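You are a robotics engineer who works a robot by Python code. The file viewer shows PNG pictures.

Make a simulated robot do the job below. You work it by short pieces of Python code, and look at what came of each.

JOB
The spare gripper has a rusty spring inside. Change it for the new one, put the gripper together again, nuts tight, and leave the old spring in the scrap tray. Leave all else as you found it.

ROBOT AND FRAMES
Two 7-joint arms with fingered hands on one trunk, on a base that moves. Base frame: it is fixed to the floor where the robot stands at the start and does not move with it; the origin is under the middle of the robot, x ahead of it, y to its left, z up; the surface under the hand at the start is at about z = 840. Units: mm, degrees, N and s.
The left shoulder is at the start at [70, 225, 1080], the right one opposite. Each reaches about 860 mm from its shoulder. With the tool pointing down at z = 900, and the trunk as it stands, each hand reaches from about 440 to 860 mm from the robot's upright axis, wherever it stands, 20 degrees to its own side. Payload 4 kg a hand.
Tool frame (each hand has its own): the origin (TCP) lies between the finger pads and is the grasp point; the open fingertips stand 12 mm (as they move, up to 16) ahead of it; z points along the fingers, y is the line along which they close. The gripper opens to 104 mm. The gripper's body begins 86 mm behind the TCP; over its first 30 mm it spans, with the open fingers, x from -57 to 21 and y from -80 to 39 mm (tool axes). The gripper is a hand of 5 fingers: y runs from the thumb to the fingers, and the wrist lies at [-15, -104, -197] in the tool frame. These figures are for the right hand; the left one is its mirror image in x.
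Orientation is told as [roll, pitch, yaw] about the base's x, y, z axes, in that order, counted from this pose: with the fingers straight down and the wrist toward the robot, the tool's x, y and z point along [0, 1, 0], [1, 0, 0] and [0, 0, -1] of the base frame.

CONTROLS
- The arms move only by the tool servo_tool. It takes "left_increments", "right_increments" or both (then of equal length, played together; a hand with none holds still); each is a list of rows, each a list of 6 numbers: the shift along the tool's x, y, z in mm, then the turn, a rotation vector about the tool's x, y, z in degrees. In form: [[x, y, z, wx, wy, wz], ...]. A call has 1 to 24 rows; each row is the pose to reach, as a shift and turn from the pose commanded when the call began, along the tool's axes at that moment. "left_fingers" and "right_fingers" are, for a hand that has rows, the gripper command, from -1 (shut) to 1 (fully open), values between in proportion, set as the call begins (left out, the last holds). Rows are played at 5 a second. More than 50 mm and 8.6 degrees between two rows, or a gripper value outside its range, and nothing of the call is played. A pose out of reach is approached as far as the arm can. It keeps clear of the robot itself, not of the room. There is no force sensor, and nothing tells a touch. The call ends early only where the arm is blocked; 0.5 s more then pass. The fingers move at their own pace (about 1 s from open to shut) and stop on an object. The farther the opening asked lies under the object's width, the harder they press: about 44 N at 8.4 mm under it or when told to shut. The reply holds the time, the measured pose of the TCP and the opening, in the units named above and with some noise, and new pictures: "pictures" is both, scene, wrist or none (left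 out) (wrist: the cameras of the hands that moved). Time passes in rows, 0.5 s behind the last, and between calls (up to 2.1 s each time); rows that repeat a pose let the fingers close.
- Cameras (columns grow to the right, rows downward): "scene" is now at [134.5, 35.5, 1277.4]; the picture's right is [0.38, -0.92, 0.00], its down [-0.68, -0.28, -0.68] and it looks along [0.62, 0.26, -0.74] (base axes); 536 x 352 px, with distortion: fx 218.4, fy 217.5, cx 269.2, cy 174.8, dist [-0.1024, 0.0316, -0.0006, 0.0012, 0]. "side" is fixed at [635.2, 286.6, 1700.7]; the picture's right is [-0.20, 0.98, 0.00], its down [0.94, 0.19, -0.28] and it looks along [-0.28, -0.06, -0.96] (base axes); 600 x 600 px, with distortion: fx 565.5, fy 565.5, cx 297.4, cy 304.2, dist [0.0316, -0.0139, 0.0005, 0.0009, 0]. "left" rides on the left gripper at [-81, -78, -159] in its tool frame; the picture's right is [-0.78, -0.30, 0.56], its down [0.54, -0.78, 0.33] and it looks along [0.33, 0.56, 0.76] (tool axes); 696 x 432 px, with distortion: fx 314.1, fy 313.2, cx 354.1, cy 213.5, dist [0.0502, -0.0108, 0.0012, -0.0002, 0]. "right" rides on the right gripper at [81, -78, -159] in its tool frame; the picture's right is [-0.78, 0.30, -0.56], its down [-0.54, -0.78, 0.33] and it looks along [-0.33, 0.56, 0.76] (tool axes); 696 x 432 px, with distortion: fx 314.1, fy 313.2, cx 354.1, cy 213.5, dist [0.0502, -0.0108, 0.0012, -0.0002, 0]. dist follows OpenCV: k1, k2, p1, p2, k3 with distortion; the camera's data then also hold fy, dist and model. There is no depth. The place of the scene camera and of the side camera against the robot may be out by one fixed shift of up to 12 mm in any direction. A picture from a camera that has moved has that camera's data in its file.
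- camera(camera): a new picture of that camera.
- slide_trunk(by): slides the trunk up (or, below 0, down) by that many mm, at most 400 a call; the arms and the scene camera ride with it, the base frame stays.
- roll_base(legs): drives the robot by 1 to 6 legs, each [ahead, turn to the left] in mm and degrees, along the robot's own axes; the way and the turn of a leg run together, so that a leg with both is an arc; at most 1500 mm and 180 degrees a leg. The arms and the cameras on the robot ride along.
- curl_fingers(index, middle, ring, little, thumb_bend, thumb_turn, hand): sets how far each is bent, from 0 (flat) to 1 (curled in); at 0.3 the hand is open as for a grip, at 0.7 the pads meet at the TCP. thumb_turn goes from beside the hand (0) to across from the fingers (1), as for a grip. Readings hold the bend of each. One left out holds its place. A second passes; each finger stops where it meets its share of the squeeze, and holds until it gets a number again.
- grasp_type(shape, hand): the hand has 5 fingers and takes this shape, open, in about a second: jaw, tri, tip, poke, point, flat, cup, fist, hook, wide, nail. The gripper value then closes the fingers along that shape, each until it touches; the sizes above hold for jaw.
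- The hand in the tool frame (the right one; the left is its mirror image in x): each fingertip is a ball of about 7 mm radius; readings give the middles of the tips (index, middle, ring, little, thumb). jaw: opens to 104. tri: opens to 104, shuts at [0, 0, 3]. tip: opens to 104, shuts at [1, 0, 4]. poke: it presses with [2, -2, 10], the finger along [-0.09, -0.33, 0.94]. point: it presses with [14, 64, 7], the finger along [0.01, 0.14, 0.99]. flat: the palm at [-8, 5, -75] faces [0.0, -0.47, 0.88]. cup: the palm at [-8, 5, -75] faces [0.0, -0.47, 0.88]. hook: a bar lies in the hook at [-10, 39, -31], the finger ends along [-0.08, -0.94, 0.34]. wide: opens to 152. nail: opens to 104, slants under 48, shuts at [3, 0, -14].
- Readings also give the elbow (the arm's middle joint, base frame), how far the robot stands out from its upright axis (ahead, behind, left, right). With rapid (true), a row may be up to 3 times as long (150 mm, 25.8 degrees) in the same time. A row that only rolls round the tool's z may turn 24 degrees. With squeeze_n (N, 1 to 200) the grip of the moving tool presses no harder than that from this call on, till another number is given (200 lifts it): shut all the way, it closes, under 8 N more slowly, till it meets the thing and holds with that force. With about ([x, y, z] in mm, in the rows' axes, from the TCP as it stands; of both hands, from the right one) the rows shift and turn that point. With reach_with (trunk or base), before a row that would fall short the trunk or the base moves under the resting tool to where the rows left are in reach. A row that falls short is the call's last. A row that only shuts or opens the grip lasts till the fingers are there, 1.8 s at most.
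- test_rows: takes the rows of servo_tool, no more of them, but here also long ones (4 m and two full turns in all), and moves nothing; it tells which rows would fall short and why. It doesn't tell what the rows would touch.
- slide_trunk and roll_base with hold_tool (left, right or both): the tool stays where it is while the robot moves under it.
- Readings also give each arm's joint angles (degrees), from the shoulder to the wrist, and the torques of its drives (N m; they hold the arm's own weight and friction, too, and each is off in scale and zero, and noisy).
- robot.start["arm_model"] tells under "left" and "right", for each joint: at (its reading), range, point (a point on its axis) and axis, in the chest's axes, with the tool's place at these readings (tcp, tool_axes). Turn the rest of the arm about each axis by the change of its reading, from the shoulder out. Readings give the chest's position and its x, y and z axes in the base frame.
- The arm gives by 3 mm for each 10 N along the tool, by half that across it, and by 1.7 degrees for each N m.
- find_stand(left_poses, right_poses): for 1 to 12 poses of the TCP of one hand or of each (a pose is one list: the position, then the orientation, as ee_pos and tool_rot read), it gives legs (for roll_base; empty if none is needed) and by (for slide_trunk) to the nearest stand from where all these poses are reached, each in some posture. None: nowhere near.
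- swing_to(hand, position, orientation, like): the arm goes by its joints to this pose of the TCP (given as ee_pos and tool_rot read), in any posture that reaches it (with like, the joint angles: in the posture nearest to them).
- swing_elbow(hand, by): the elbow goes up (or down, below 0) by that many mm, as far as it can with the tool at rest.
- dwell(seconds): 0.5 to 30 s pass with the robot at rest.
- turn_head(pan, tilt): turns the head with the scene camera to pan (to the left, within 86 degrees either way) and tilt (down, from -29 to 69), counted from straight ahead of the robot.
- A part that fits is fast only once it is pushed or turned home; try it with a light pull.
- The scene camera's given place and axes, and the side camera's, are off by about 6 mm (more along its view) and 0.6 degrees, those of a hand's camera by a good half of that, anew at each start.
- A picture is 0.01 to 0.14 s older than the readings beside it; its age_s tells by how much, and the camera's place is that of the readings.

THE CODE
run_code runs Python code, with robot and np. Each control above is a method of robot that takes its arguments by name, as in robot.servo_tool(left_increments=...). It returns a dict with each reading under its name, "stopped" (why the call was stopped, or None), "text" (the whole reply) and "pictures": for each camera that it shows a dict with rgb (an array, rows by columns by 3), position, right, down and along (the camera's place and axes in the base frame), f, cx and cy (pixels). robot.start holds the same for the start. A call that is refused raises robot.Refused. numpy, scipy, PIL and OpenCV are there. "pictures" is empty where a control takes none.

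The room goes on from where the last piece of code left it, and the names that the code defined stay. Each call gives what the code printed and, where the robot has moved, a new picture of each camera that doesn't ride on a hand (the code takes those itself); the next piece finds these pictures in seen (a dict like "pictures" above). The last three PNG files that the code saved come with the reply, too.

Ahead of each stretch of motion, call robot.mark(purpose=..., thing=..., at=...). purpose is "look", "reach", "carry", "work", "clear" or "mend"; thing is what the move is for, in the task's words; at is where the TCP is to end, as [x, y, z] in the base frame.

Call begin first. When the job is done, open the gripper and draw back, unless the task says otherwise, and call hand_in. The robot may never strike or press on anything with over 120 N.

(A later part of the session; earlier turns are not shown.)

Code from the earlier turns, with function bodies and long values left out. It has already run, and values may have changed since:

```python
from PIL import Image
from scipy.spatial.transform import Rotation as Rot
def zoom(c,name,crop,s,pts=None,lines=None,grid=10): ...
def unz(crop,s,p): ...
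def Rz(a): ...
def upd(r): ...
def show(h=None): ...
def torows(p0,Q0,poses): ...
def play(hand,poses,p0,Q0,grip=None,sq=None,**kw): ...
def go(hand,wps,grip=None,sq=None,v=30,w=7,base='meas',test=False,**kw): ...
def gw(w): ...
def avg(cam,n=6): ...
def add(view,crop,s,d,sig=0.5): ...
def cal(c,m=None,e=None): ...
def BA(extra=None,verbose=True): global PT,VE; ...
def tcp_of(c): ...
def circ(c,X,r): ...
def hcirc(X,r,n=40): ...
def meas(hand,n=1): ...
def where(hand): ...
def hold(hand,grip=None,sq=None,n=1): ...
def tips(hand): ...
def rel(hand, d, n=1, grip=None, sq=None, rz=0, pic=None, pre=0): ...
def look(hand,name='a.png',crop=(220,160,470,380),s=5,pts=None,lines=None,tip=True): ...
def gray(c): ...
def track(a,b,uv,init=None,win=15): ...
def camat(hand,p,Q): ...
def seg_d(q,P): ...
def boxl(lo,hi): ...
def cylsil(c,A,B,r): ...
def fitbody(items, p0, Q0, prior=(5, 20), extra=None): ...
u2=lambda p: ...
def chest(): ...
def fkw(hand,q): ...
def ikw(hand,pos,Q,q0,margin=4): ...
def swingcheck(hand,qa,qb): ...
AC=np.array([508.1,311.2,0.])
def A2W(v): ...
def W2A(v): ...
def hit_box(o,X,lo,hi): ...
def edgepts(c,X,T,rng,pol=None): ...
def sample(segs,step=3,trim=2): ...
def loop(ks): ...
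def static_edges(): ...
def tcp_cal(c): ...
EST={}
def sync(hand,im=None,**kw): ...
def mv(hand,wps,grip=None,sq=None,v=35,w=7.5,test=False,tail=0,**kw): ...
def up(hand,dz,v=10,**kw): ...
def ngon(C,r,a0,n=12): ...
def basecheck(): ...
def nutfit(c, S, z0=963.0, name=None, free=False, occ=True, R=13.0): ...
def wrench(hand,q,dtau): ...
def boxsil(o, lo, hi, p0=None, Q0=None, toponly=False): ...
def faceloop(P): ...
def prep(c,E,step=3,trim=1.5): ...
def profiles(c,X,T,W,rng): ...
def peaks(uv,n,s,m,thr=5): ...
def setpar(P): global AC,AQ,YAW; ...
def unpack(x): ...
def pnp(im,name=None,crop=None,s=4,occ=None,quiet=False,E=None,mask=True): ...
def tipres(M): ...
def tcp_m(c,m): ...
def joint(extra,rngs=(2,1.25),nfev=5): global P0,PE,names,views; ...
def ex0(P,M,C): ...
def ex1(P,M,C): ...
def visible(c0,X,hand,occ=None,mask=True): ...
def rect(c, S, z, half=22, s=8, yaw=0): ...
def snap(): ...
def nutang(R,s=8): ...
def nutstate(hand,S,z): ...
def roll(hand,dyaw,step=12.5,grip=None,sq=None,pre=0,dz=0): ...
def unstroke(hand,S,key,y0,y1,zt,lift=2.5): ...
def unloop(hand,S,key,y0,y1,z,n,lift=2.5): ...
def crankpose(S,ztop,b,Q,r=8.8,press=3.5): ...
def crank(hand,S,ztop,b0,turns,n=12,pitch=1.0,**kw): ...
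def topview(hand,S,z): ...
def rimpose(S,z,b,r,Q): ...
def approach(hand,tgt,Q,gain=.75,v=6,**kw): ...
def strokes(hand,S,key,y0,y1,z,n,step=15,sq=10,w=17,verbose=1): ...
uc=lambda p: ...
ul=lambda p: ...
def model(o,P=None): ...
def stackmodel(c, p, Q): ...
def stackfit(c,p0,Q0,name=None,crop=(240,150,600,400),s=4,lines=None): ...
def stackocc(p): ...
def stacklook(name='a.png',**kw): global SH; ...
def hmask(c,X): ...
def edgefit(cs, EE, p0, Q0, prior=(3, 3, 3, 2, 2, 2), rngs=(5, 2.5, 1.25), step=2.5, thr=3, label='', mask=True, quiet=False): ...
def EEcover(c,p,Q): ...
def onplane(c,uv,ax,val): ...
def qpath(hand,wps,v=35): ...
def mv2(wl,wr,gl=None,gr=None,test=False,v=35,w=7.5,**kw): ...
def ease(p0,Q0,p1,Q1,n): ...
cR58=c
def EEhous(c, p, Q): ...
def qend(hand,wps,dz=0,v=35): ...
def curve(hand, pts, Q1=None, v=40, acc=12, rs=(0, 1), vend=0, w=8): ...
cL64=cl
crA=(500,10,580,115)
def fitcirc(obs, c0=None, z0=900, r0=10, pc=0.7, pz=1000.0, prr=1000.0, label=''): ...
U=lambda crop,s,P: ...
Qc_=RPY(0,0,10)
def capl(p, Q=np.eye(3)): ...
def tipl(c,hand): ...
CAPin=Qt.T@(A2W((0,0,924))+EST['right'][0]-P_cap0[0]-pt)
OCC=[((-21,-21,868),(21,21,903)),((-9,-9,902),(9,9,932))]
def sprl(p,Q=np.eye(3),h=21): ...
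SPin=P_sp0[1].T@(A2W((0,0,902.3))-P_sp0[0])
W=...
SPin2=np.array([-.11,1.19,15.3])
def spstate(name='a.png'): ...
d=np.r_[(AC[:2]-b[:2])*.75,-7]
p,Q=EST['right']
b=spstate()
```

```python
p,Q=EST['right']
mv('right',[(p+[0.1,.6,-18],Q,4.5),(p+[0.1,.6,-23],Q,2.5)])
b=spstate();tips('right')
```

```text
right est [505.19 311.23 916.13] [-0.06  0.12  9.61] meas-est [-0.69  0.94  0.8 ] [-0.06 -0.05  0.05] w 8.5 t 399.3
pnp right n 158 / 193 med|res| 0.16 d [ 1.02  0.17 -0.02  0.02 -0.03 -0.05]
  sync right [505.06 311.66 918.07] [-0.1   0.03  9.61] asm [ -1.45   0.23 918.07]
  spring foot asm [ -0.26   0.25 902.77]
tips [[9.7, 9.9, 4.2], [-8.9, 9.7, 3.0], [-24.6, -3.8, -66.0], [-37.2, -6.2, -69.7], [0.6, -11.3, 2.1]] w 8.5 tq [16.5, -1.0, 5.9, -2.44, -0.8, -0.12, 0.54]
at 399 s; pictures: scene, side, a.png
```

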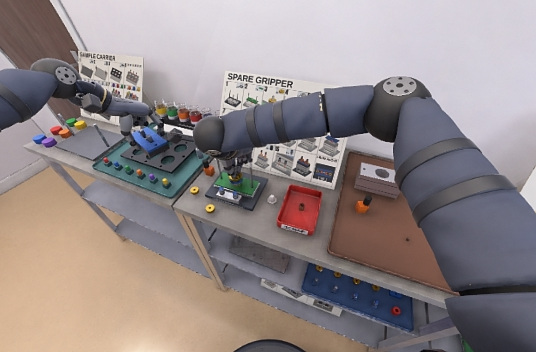

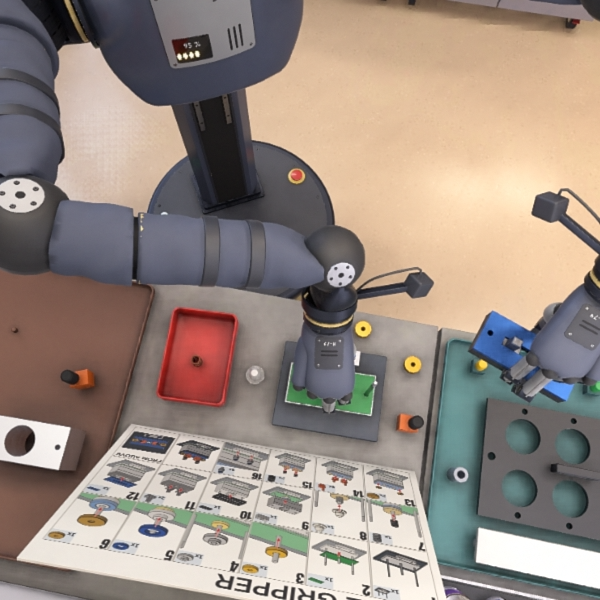

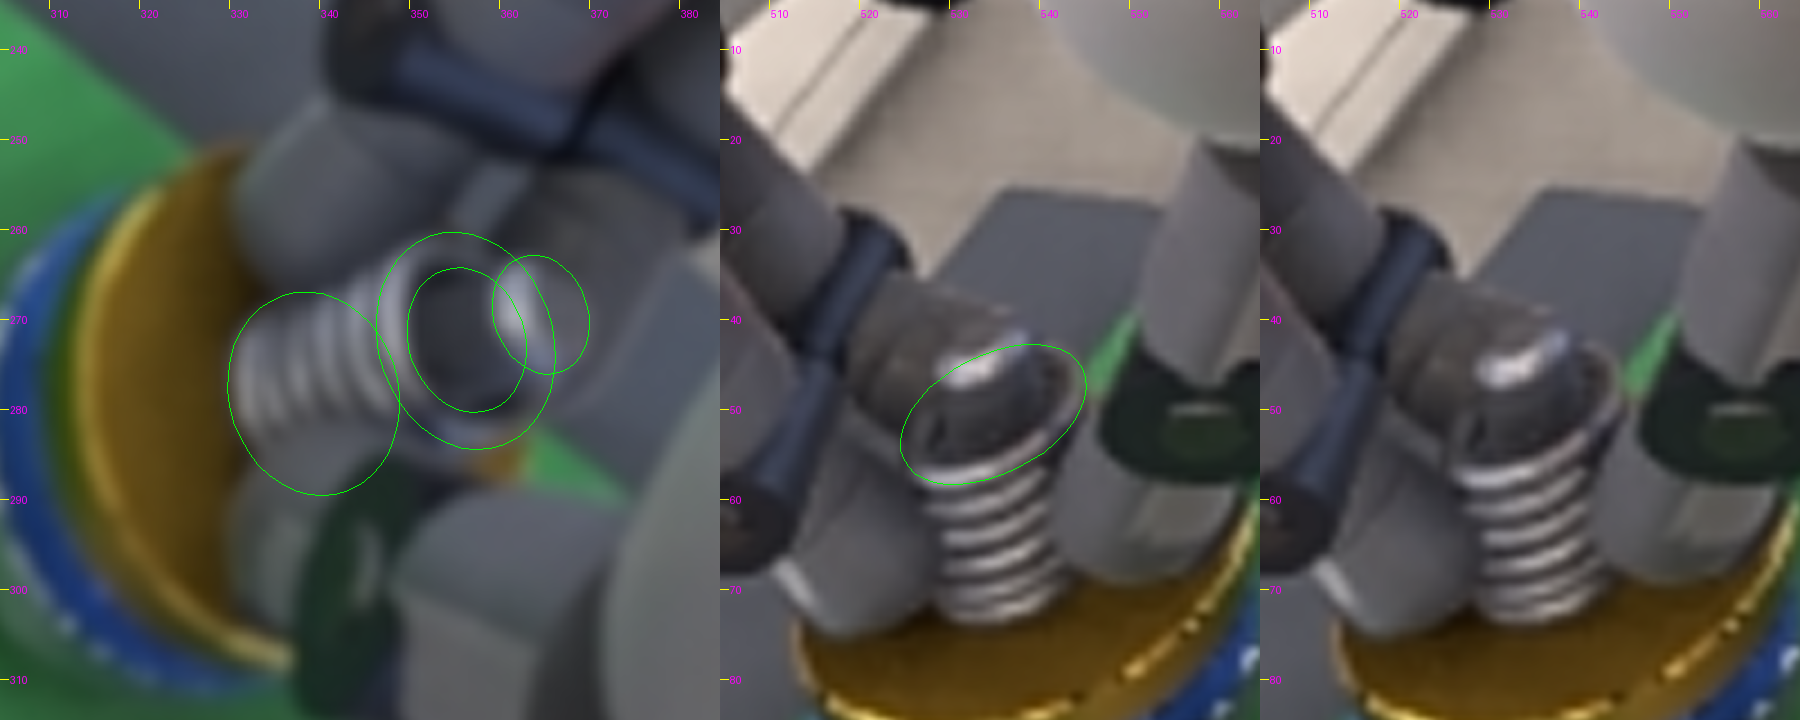

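```python
robot.mark(purpose='clear',thing='new spring',at=[505,311,950])
p,Q=EST['right']
mv('right',[(p,Q,1),(p+[0,0,1],Q,1),(p+[0,0,10],Q,9),(p+[0,0,30],Q,20)],grip=gw(28))
robot.mark(purpose='reach',thing='white cap',at=[505.2,196,859.3])
W=curve('right',[(505.3,306,978),(505,280,993),(505,226,990),(505,200,950),(505.2,196,910),(505.2,196,882)],Qc_,v=34,acc=18)
print([w[0].round().tolist() for w in W])
mv('right',W)
R84=avg('right',10);c=sync('right',R84,occ=OCC);tips('right');cR84=c
crB=(280,235,370,325);CT=np.array([505.6,196.1,843]);zoom(c,'a.png',crB,11,lines=capl(CT))
L84=avg('left',10);cl=pnp(L84,occ=OCC,mask=False);zoom(cl,'b.png',crA,10,lines=sprl(A2W((0,0,902.8)),h=20)[1:2])
```

```text
right est [505.06 311.66 948.07] [-0.1   0.03  9.61] meas-est [-0.32  0.47 -1.44] [-0.05 -0.    0.01] w 28.3 t 401.4
[[505.0, 310.0, 964.0], [505.0, 294.0, 989.0], [505.0, 264.0, 993.0], [505.0, 234.0, 991.0], [505.0, 210.0, 975.0], [505.0, 199.0, 946.0], [505.0, 196.0, 916.0], [505.0, 196.0, 893.0], [505.0, 196.0, 882.0]]
right est [505.2 196.  882. ] [ 0.  0. 10.] meas-est [ 0.94  0.16 -2.14] [ 0.1  -0.07  0.19] w 28.3 t 403.7
pnp right n 192 / 277 med|res| 0.09 d [ 0.19 -1.21 -1.23  0.01  0.01 -0.07]
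  sync right [505.85 195.51 879.57] [ 0.11 -0.05 10.13] asm [  -4.77 -115.87  879.57]
tips [[9.3, 20.7, 3.9], [-8.7, 20.7, 4.7], [-25.4, -6.8, -55.8], [-37.0, -8.7, -62.0], [-0.2, -22.4, 3.3]] w 28.3 tq [14.77, -1.26, 5.51, -1.96, -0.96, 0.3, 0.51]
pnp left n 198 / 246 med|res| 0.11 d [ 0.58 -0.64 -0.68 -0.01  0.03  0.02]
at 404 s; pictures: scene, side, a.png, b.png
```

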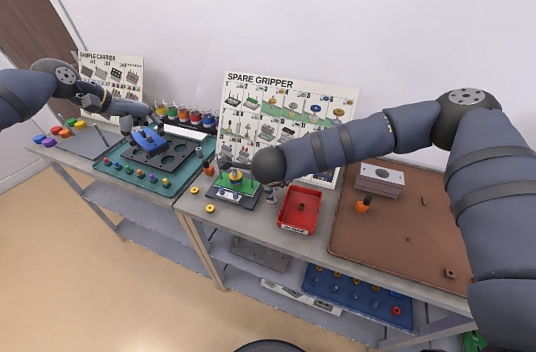

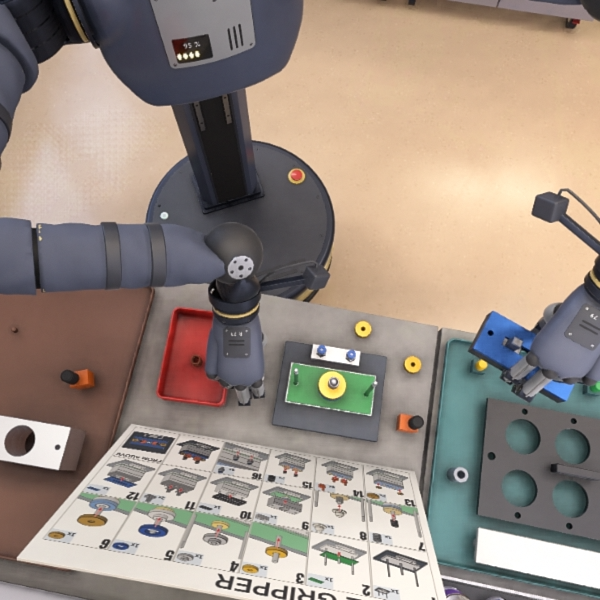

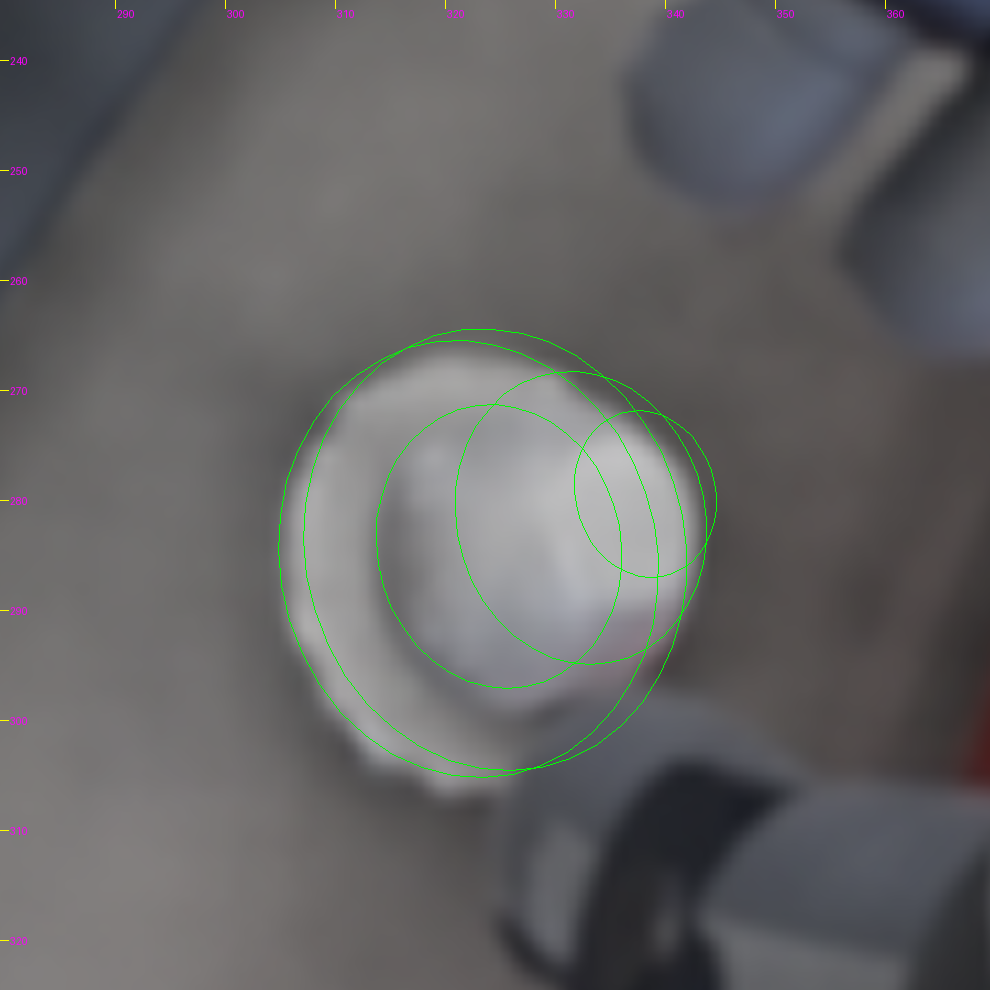

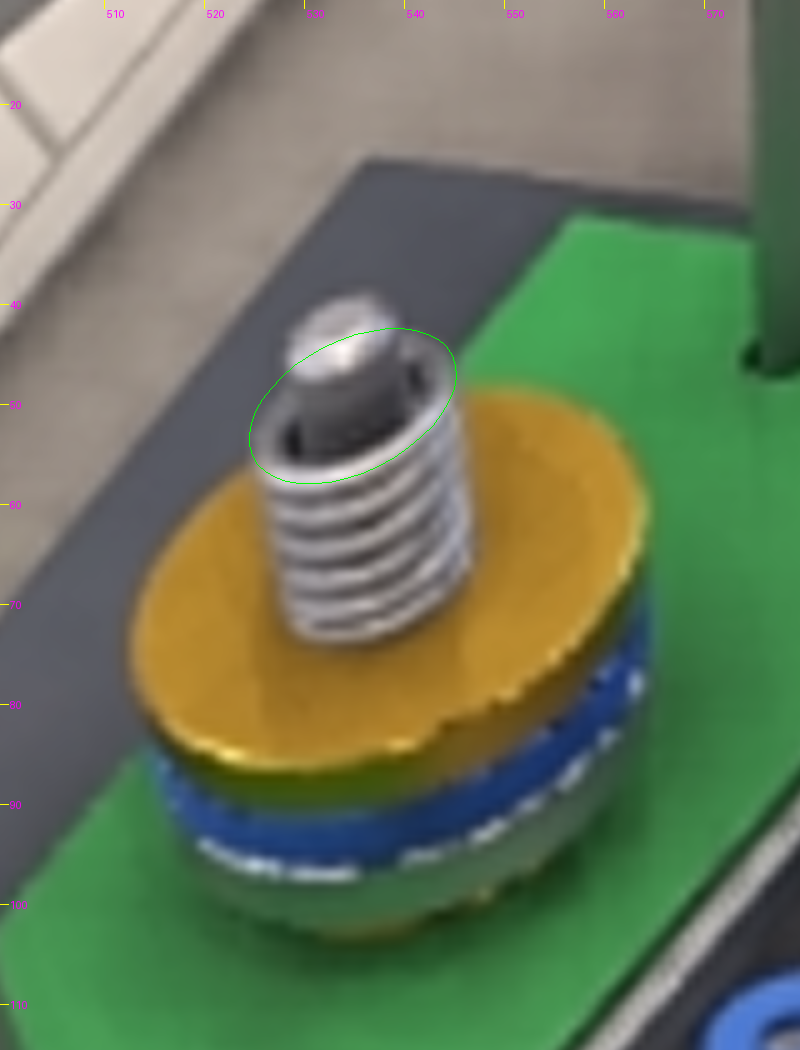

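```python
x=fitcirc([(cR84,U(crB,11,[(300,600),(300,480),(350,400),(450,352),(550,375),(370,760),(450,795)]))],c0=CT[:2],z0=846.6,r0=14,pc=3,pz=.2,prr=.3,label='flange')
CT=np.r_[x[:2],843];T=np.r_[CT[:2]-.6*Qc_[:2,1],859.8]
approach('right',T,Qc_,v=7)
R85=avg('right',8);c=sync('right',R85,occ=OCC);print(T);crB=(300,225,390,315);zoom(c,'a.png',crB,11,lines=capl(CT)+tipl(c,'right'))
```

```text
flange c [503.61 195.9  846.6 ] asm [  -6.99 -115.41] r 14.08 res [-0.6  0.2  0.2  0.1 -0.2  0.4 -0. ]
right est [503.73 195.72 859.8 ] [-0.  0. 10.] meas-est [0.33 0.11 0.36] [-0.08 -0.02  0.1 ] w 28.3 t 404.7
pnp right n 170 / 257 med|res| 0.12 d [ 0.23  0.32  0.27  0.06  0.01 -0.05]
  sync right [503.97 195.96 861.51] [-0.02 -0.02 10.05] asm [  -6.63 -115.35  861.51]
[503.02 195.79 859.8 ]
at 405 s; pictures: scene, side, a.png
```

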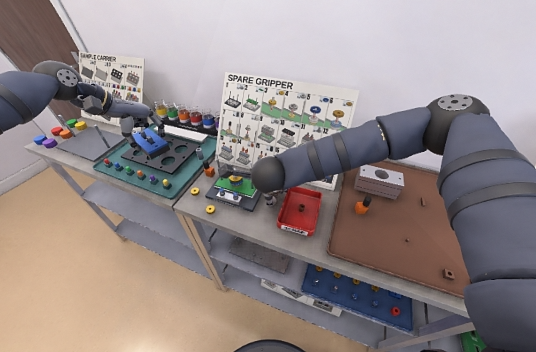

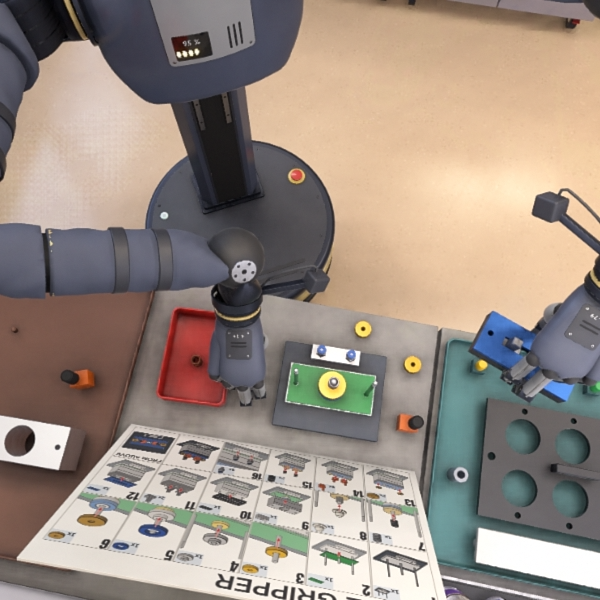

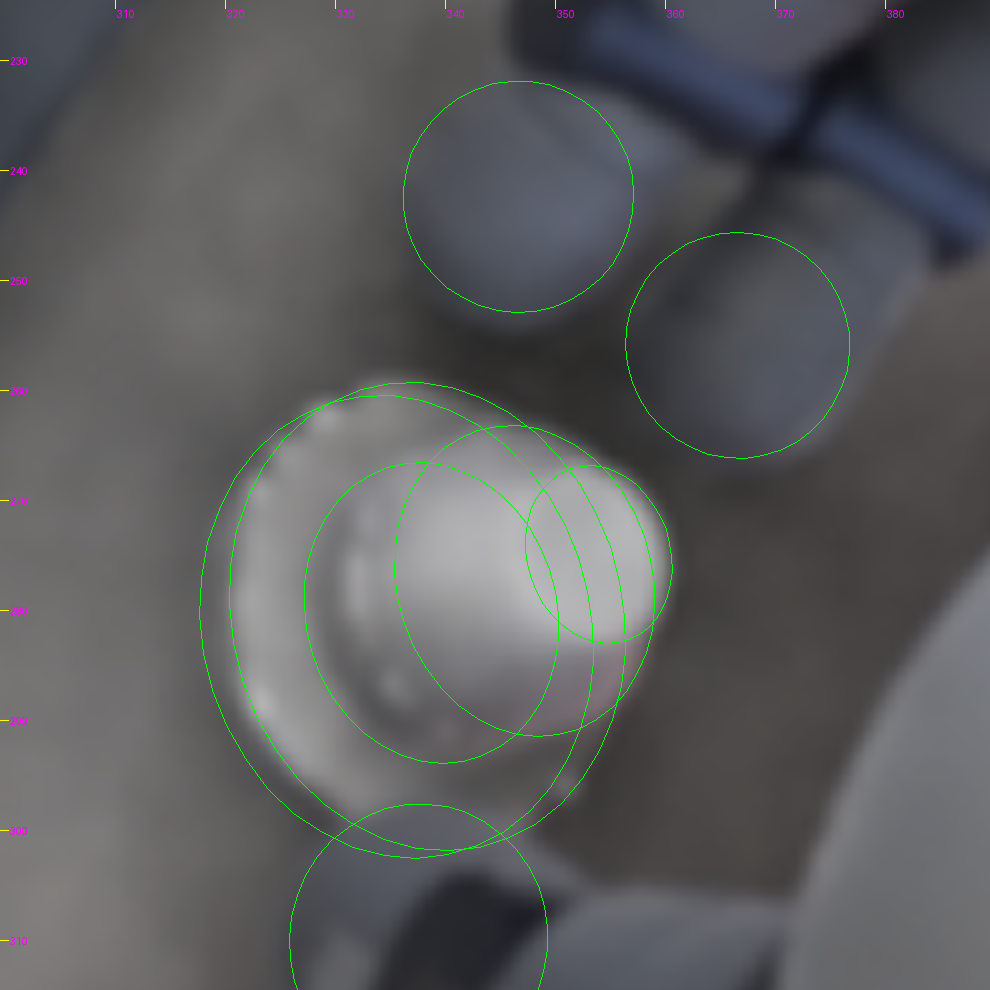

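```python
p,Q=EST['right']
mv('right',[(p+[-.6,-.1,-2.1],Q,2.5)],grip=gw(7.5),tail=3)
R86=avg('right',8);c=sync('right',R86,occ=OCC);tips('right');pt,Qt=EST['right'];print(Qt.T@(CT-pt))
zoom(c,'a.png',crB,11,lines=capl(pt+Qt@CAPin))
robot.mark(purpose='carry',thing='white cap',at=[506.2,311.4,940])
W=curve('right',[(503.5,196,880),(504,198,950),(505,222,993),(505.6,280,1000),(506,306,980),(506.2,311.4,957)],Qc_,v=34,acc=9)
print([w[0].round().tolist() for w in W])
mv('right',W)
R87=avg('right',10);c=sync('right',R87,occ=OCC);tips('right');pt,Qt=EST['right'];cR87=c;print('cap foot',W2A(pt+Qt@CAPin))
zoom(c,'b.png',crB,11,lines=capl(pt+Qt@CAPin))
L87=avg('left',10);cl=pnp(L87,occ=OCC,mask=False);cL87=cl;crL=(505,0,565,75);zoom(cl,'c.png',crL,15,lines=capl(pt+Qt@CAPin))
```

```text
right est [503.37 195.86 859.41] [-0.02 -0.02 10.05] meas-est [ 0.31  0.3  -0.98] [ 0.1  -0.04  0.12] w 12.6 t 405.9
pnp right n 171 / 257 med|res| 0.12 d [-0.42 -0.25  0.13  0.03  0.02 -0.05]
  sync right [503.12 195.99 859.22] [ 0.12 -0.05 10.12] asm [  -7.48 -115.3   859.22]
tips [[8.8, 12.4, 4.6], [-8.1, 11.1, 2.4], [-25.2, -7.4, -58.8], [-36.2, -8.6, -63.4], [-0.4, -11.0, 1.9]] w 12.6 tq [15.5, -0.78, 5.15, -1.64, -0.75, 0.38, 0.5]
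[-0.21  0.45 16.22]
[[503.0, 196.0, 867.0], [504.0, 196.0, 884.0], [504.0, 196.0, 908.0], [504.0, 197.0, 939.0], [504.0, 203.0, 969.0], [505.0, 222.0, 993.0], [505.0, 252.0, 998.0], [506.0, 281.0, 1000.0], [506.0, 300.0, 989.0], [506.0, 308.0, 974.0], [506.0, 311.0, 963.0], [506.0, 311.0, 957.0]]
right est [506.2 311.4 957. ] [ 0.  0. 10.] meas-est [ 2.64  1.12 -1.25] [ 0.03 -0.03  0.16] w 11.0 t 408.8
pnp right n 203 / 225 med|res| 0.16 d [-0.45 -0.16 -0.08  0.01 -0.01 -0.05]
  sync right [508.41 312.13 956.33] [ 0.03 -0.05 10.12] asm [  1.92   0.58 956.33]
tips [[8.8, 12.4, 4.6], [-9.3, 9.9, 2.7], [-25.1, -4.1, -65.5], [-36.3, -4.8, -69.9], [0.0, -11.8, 2.7]] w 11.0 tq [17.11, -0.13, 5.49, -2.65, -0.91, 0.11, 0.47]
cap foot [  2.21   0.44 940.15]
pnp left n 190 / 246 med|res| 0.13 d [ 0.52 -0.52 -0.76 -0.01  0.03  0.02]
at 409 s; pictures: scene, side, a.png, b.png, c.png
```

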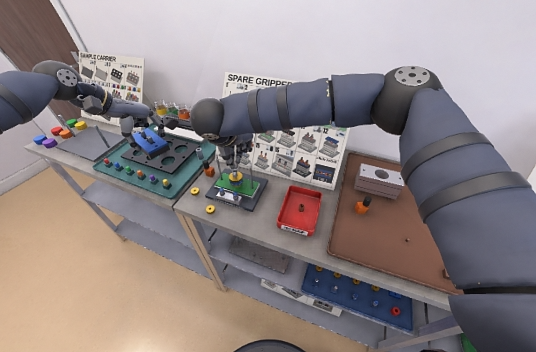

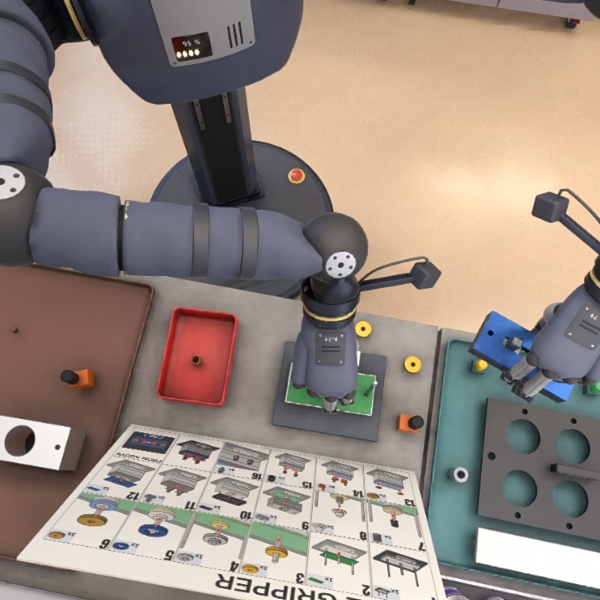

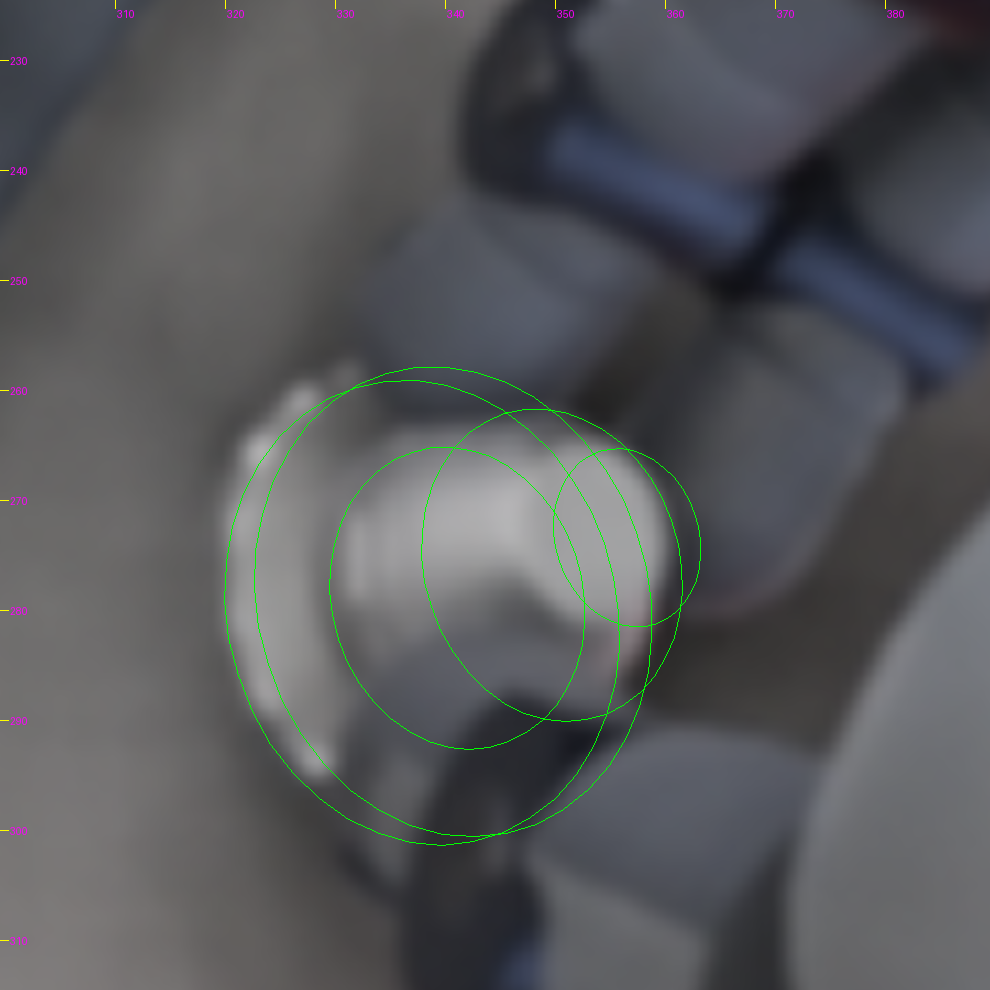

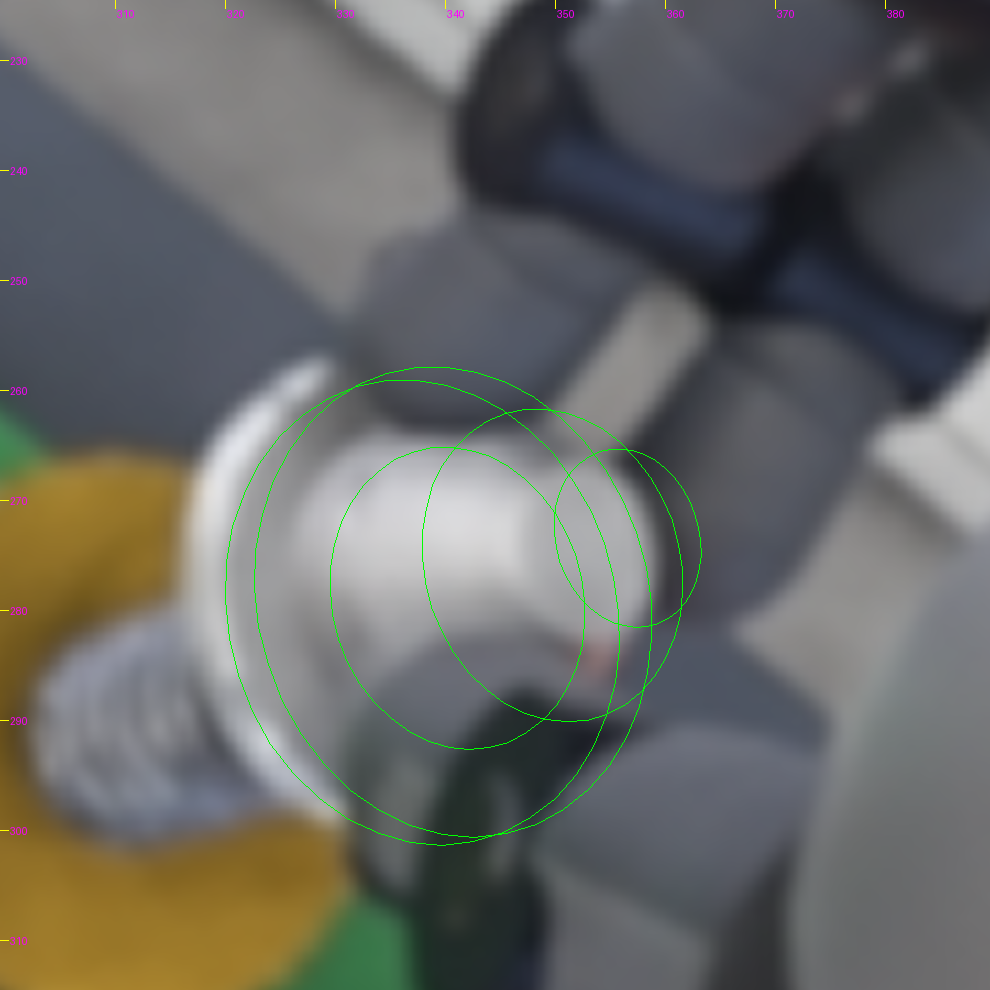

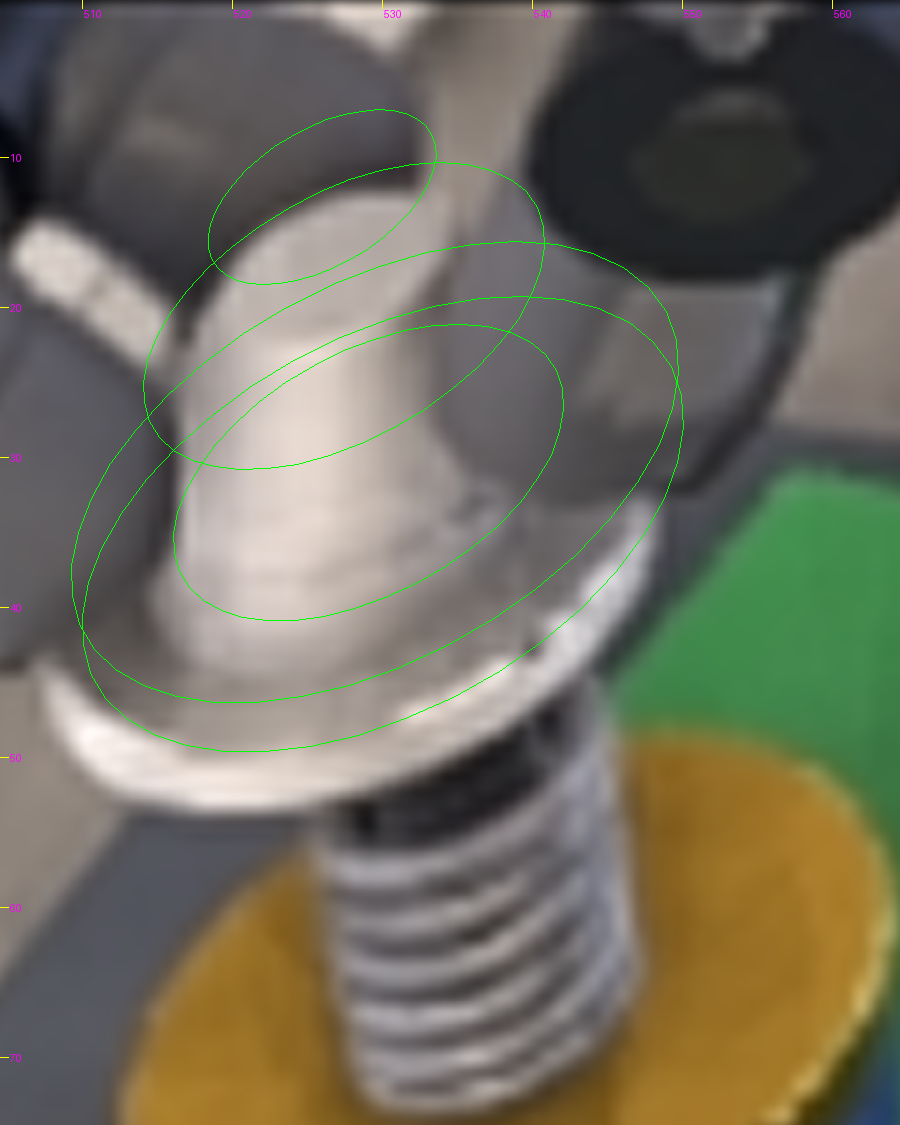

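```python
FB=hcirc((0,0,0),14,80);FT=hcirc((0,0,3.6),14,80);TP=hcirc((0,0,21.2),5.2,60)
it=[]
for m,P in((FB,[(240,405),(195,480),(183,570),(200,680),(250,760),(335,825)]),(FT,[(228,480),(220,580),(240,680),(300,770)]),(TP,[(520,530),(560,450),(625,460),(658,540),(630,625),(560,615)])):
    it+=[(cR87,'l',m,unz(crB,11,p),.4) for p in P]
for m,P in((FB,[(50,720),(100,790),(200,812),(300,805),(450,755),(570,680),(640,590)]),(FT,[(45,670),(100,735),(200,760),(330,745),(480,670),(600,570),(645,500)]),(TP,[(240,265),(330,200),(420,195),(450,235),(400,315),(290,340),(230,320)])):
    it+=[(cL87,'l',m,unz(crL,15,p),.4) for p in P]
pc_,Qc2=fitbody(it,pt+Qt@CAPin,np.eye(3));print(W2A(pc_),Qc2[:,2],np.degrees(np.arccos(Qc2[2,2])),Qt.T@(pc_-pt))
zoom(cR87,'a.png',crB,11,lines=capl(pc_,Qc2));zoom(cL87,'b.png',crL,15,lines=capl(pc_,Qc2))
# check of the method on the seated cap
it=[]
for m,P in((FB,[(230,618),(340,650),(500,608),(620,510)]),(FT,[(195,505),(225,420),(250,598),(350,620),(500,570),(640,450),(668,360),(590,265)]),(TP,[(330,225),(430,175),(485,200)])):
    it+=[(cL64,'l',m,unz(crA,12,p),.4) for p in P]
for m,P in((FB,[(190,380),(185,470),(215,600),(290,710)]),(FT,[(240,420),(245,560),(300,670),(400,760),(490,785),(420,228),(330,255)]),(TP,[(585,410),(640,335),(720,360),(750,450),(690,535),(620,500)])):
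    it+=[(cR58,'l',m,unz((320,235,395,315),12,p),.4) for p in P]
a_,b_=fitbody(it,A2W((0,0,924)),np.eye(3));print(W2A(a_),b_[:,2])
```

```text
res [ 0.9  0.6 -0.5 -0.2 -0.5  1.8  0.4 -1.  -0.7 -0.5  0.8  2.2  1.8 -0.5 -0.5 -1.3  0.5  0.2 -0.8 -0.7 -0.4  0.7  1.2  0.5 -0.3 -0.3 -0.2 -1.9 -1.3  0.4 -2.5
 -1.  -0.2  1.6  3.2  0.1 -2.1] sd [ 0.22  0.21  0.37  0.72  1.04 11.03]
[  2.94   2.85 936.01] [ 0.01 -0.13  0.99] 7.5362748756779485 [ 2.09  1.31 20.32]
res [-0.4 -0.1  0.6  0.2 -1.   0.2 -0.5  1.6  1.1  1.7  1.8  2.1 -1.7 -0.7  1.3  4.1  1.5 -0.7 -2.1 -1.2 -0.7 -1.3 -0.4  1.2  2.   1.4 -0.3 -1.3  0.5 -0.3 -1.2
 -1.4] sd [ 0.3   0.3   0.49  0.6   0.63 10.9 ]
[ -0.03  -0.15 923.7 ] [ 0.01 -0.01  1.  ]
at 409 s; pictures: a.png, b.png
```

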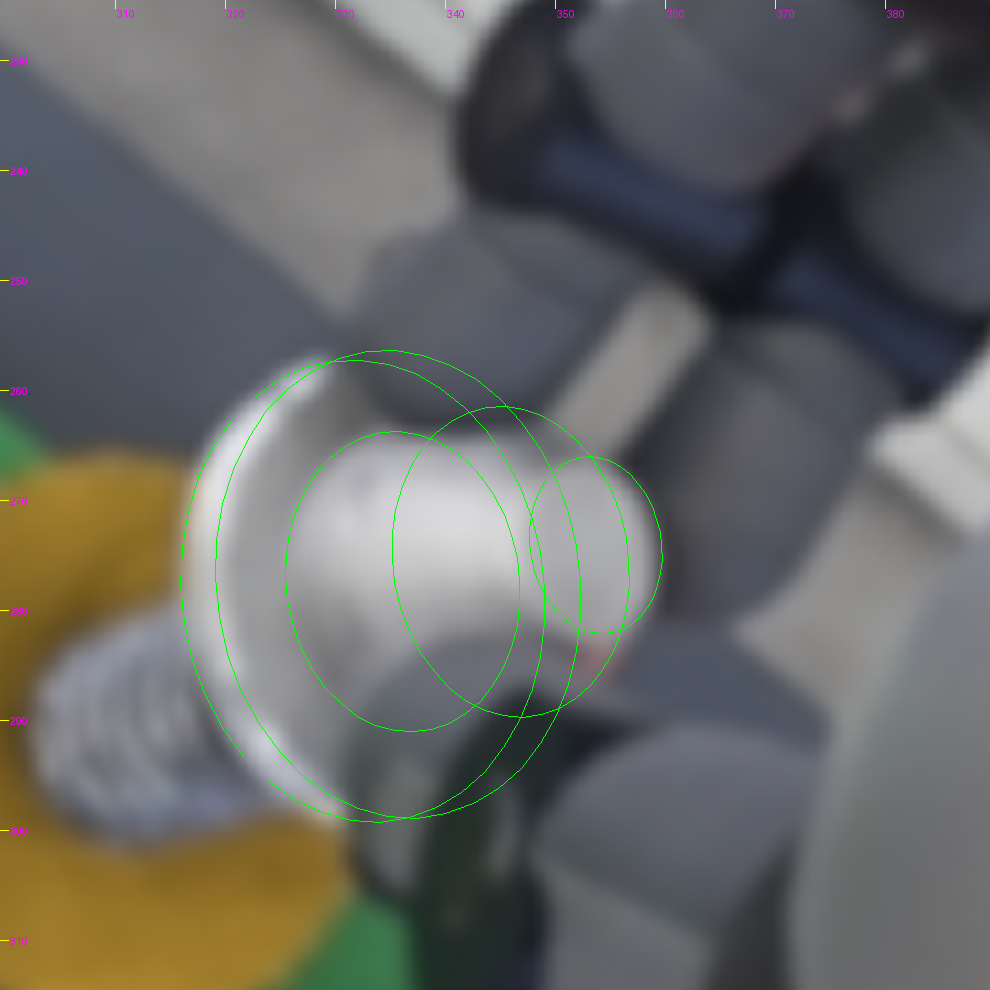

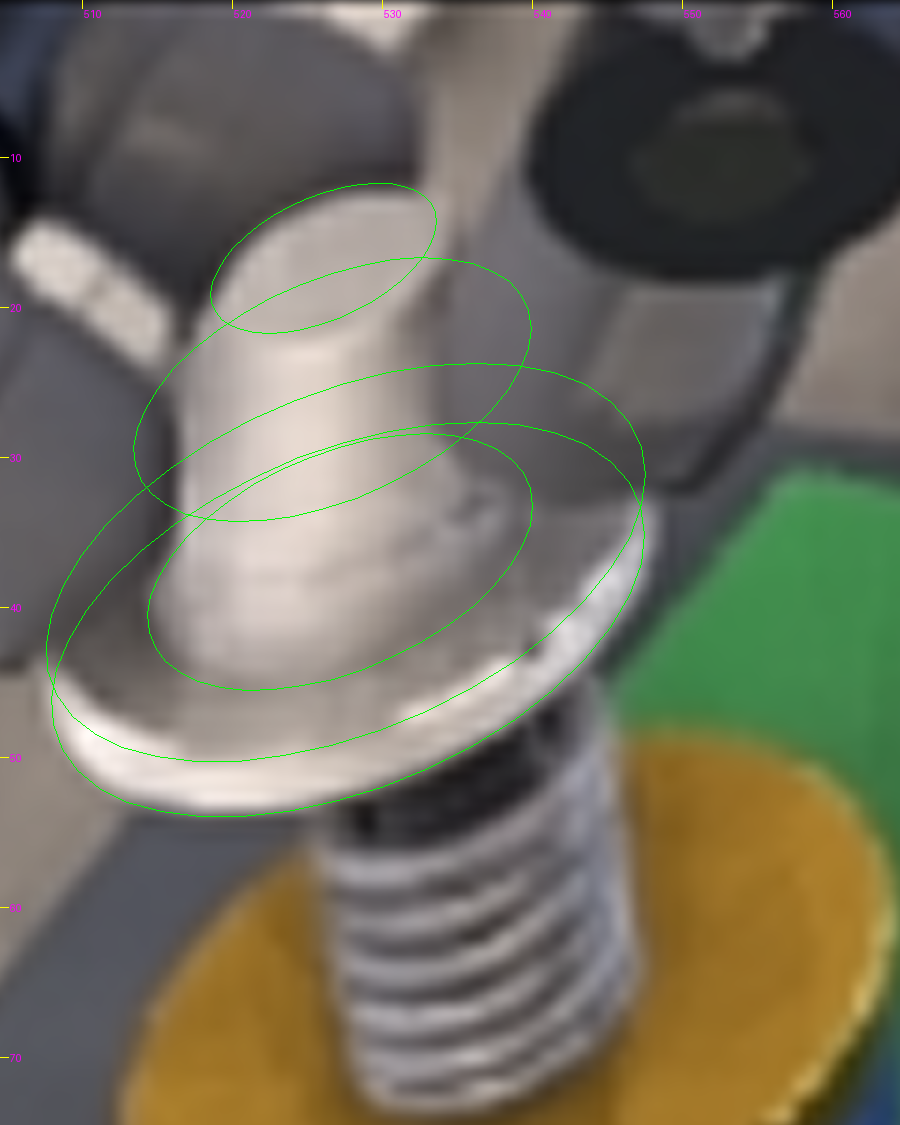

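```python
def align(ax,to=(0,0,1.)):
    v=np.cross(ax,to);s=np.linalg.norm(v);return Rot.from_rotvec(v/s*np.arcsin(s)).as_matrix() if s>1e-9 else np.eye(3)
CAPin2=(Qt.T@(pc_-pt),Qt.T@Qc2)
Qn_=align(Qc2[:,2])@Qt;foot=pc_+np.r_[.85*(AC[:2]-pc_[:2]),-1.0]
mv('right',[(foot-Qn_@CAPin2[0],Qn_,2)],w=2.5)
def capstate(name='a.png'):
    im=avg('right',8);c=sync('right',im,occ=OCC);pt,Qt=EST['right'];b=pt+Qt@CAPin2[0];Qb=Qt@CAPin2[1];print('  cap foot asm',W2A(b),Qb[:,2])
    A=zoom(c,None,(300,235,380,315),10,lines=capl(b,Qb)[:2]+capl(b,Qb)[4:])
    L=avg('left',8);cl=pnp(L,occ=OCC,mask=False,quiet=True);B=zoom(cl,None,(500,0,570,80),10,lines=capl(b,Qb)[:2]+capl(b,Qb)[4:])
    Wd=Image.new('RGB',(1500,800));Wd.paste(A,(0,0));Wd.paste(B,(800,0));Wd.save(name);return b,c,cl
b,c1,c2=capstate();tips('right')
```

```text
right est [505.82 312.3  955.45] [-7.46  0.77 10.07] meas-est [-2.74 -0.34 -0.46] [-0.22  0.21 -0.31] w 10.4 t 410.1
pnp right n 160 / 182 med|res| 0.17 d [ 0.43  0.88  0.81  0.03 -0.03 -0.01]
  sync right [503.15 312.77 955.7 ] [-7.66  0.94  9.75] asm [ -3.31   1.41 955.7 ]
  cap foot asm [ -2.26   0.91 935.26] [0. 0. 1.]
tips [[7.3, 11.2, 4.3], [-9.3, 9.9, 2.7], [-25.1, -4.1, -65.5], [-36.3, -4.8, -69.9], [0.0, -11.8, 2.7]] w 10.4 tq [17.58, -0.22, 4.78, -3.2, -0.98, 0.41, 0.49]
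at 410 s; pictures: scene, side, a.png
```

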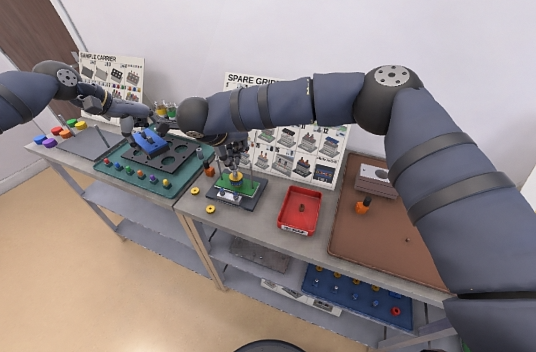

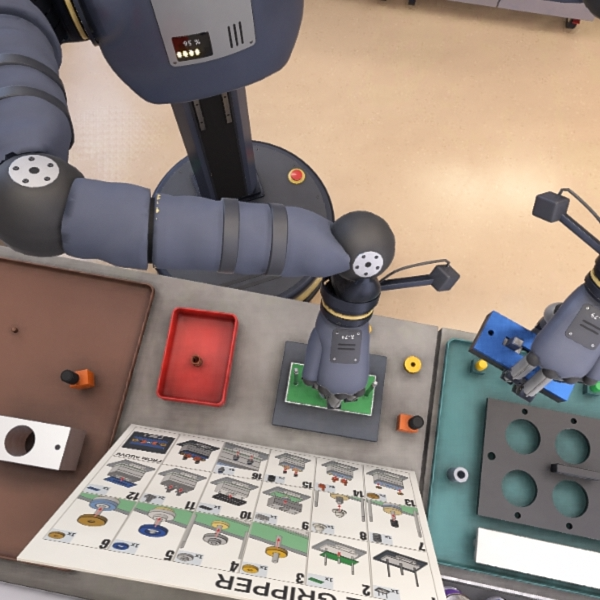

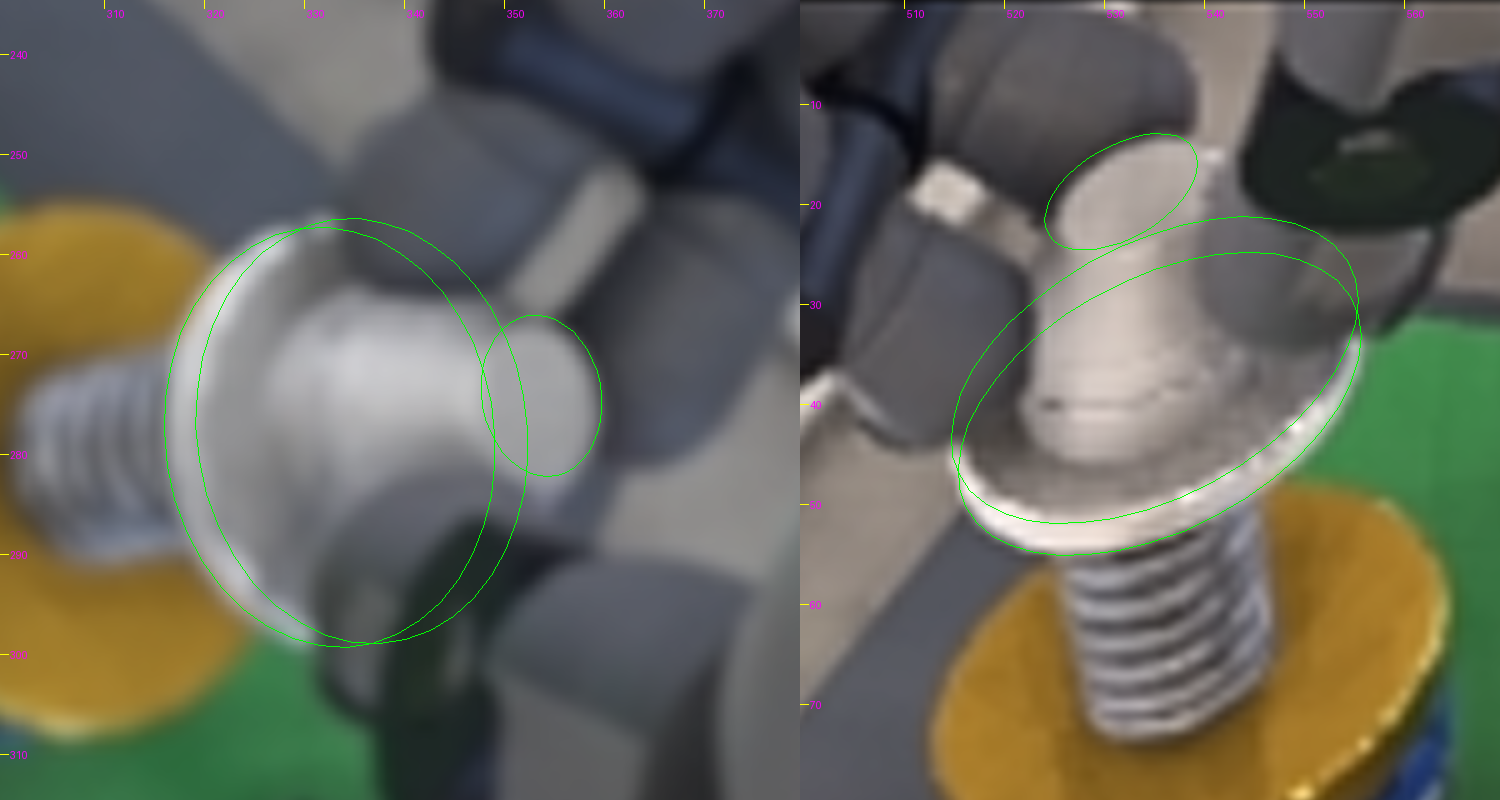

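```python
p,Q=EST['right'];d=np.r_[.75*(AC[:2]-b[:2])+[.15,0],-1.8]
mv('right',[(p+d,Q,1.5)])
b,c1,c2=capstate()
```

```text
right est [505.02 312.15 953.9 ] [-7.66  0.94  9.75] meas-est [-0.05 -0.08 -1.82] [0.21 0.05 0.08] w 11.1 t 411.1
pnp right n 159 / 183 med|res| 0.16 d [ 0.3  -0.27  1.13 -0.   -0.03 -0.01]
  sync right [505.08 311.84 953.03] [-7.45  0.96  9.82] asm [ -1.42   0.41 953.03]
  cap foot asm [ -0.38  -0.01 932.59] [0. 0. 1.]
at 411 s; pictures: scene, side, a.png
```

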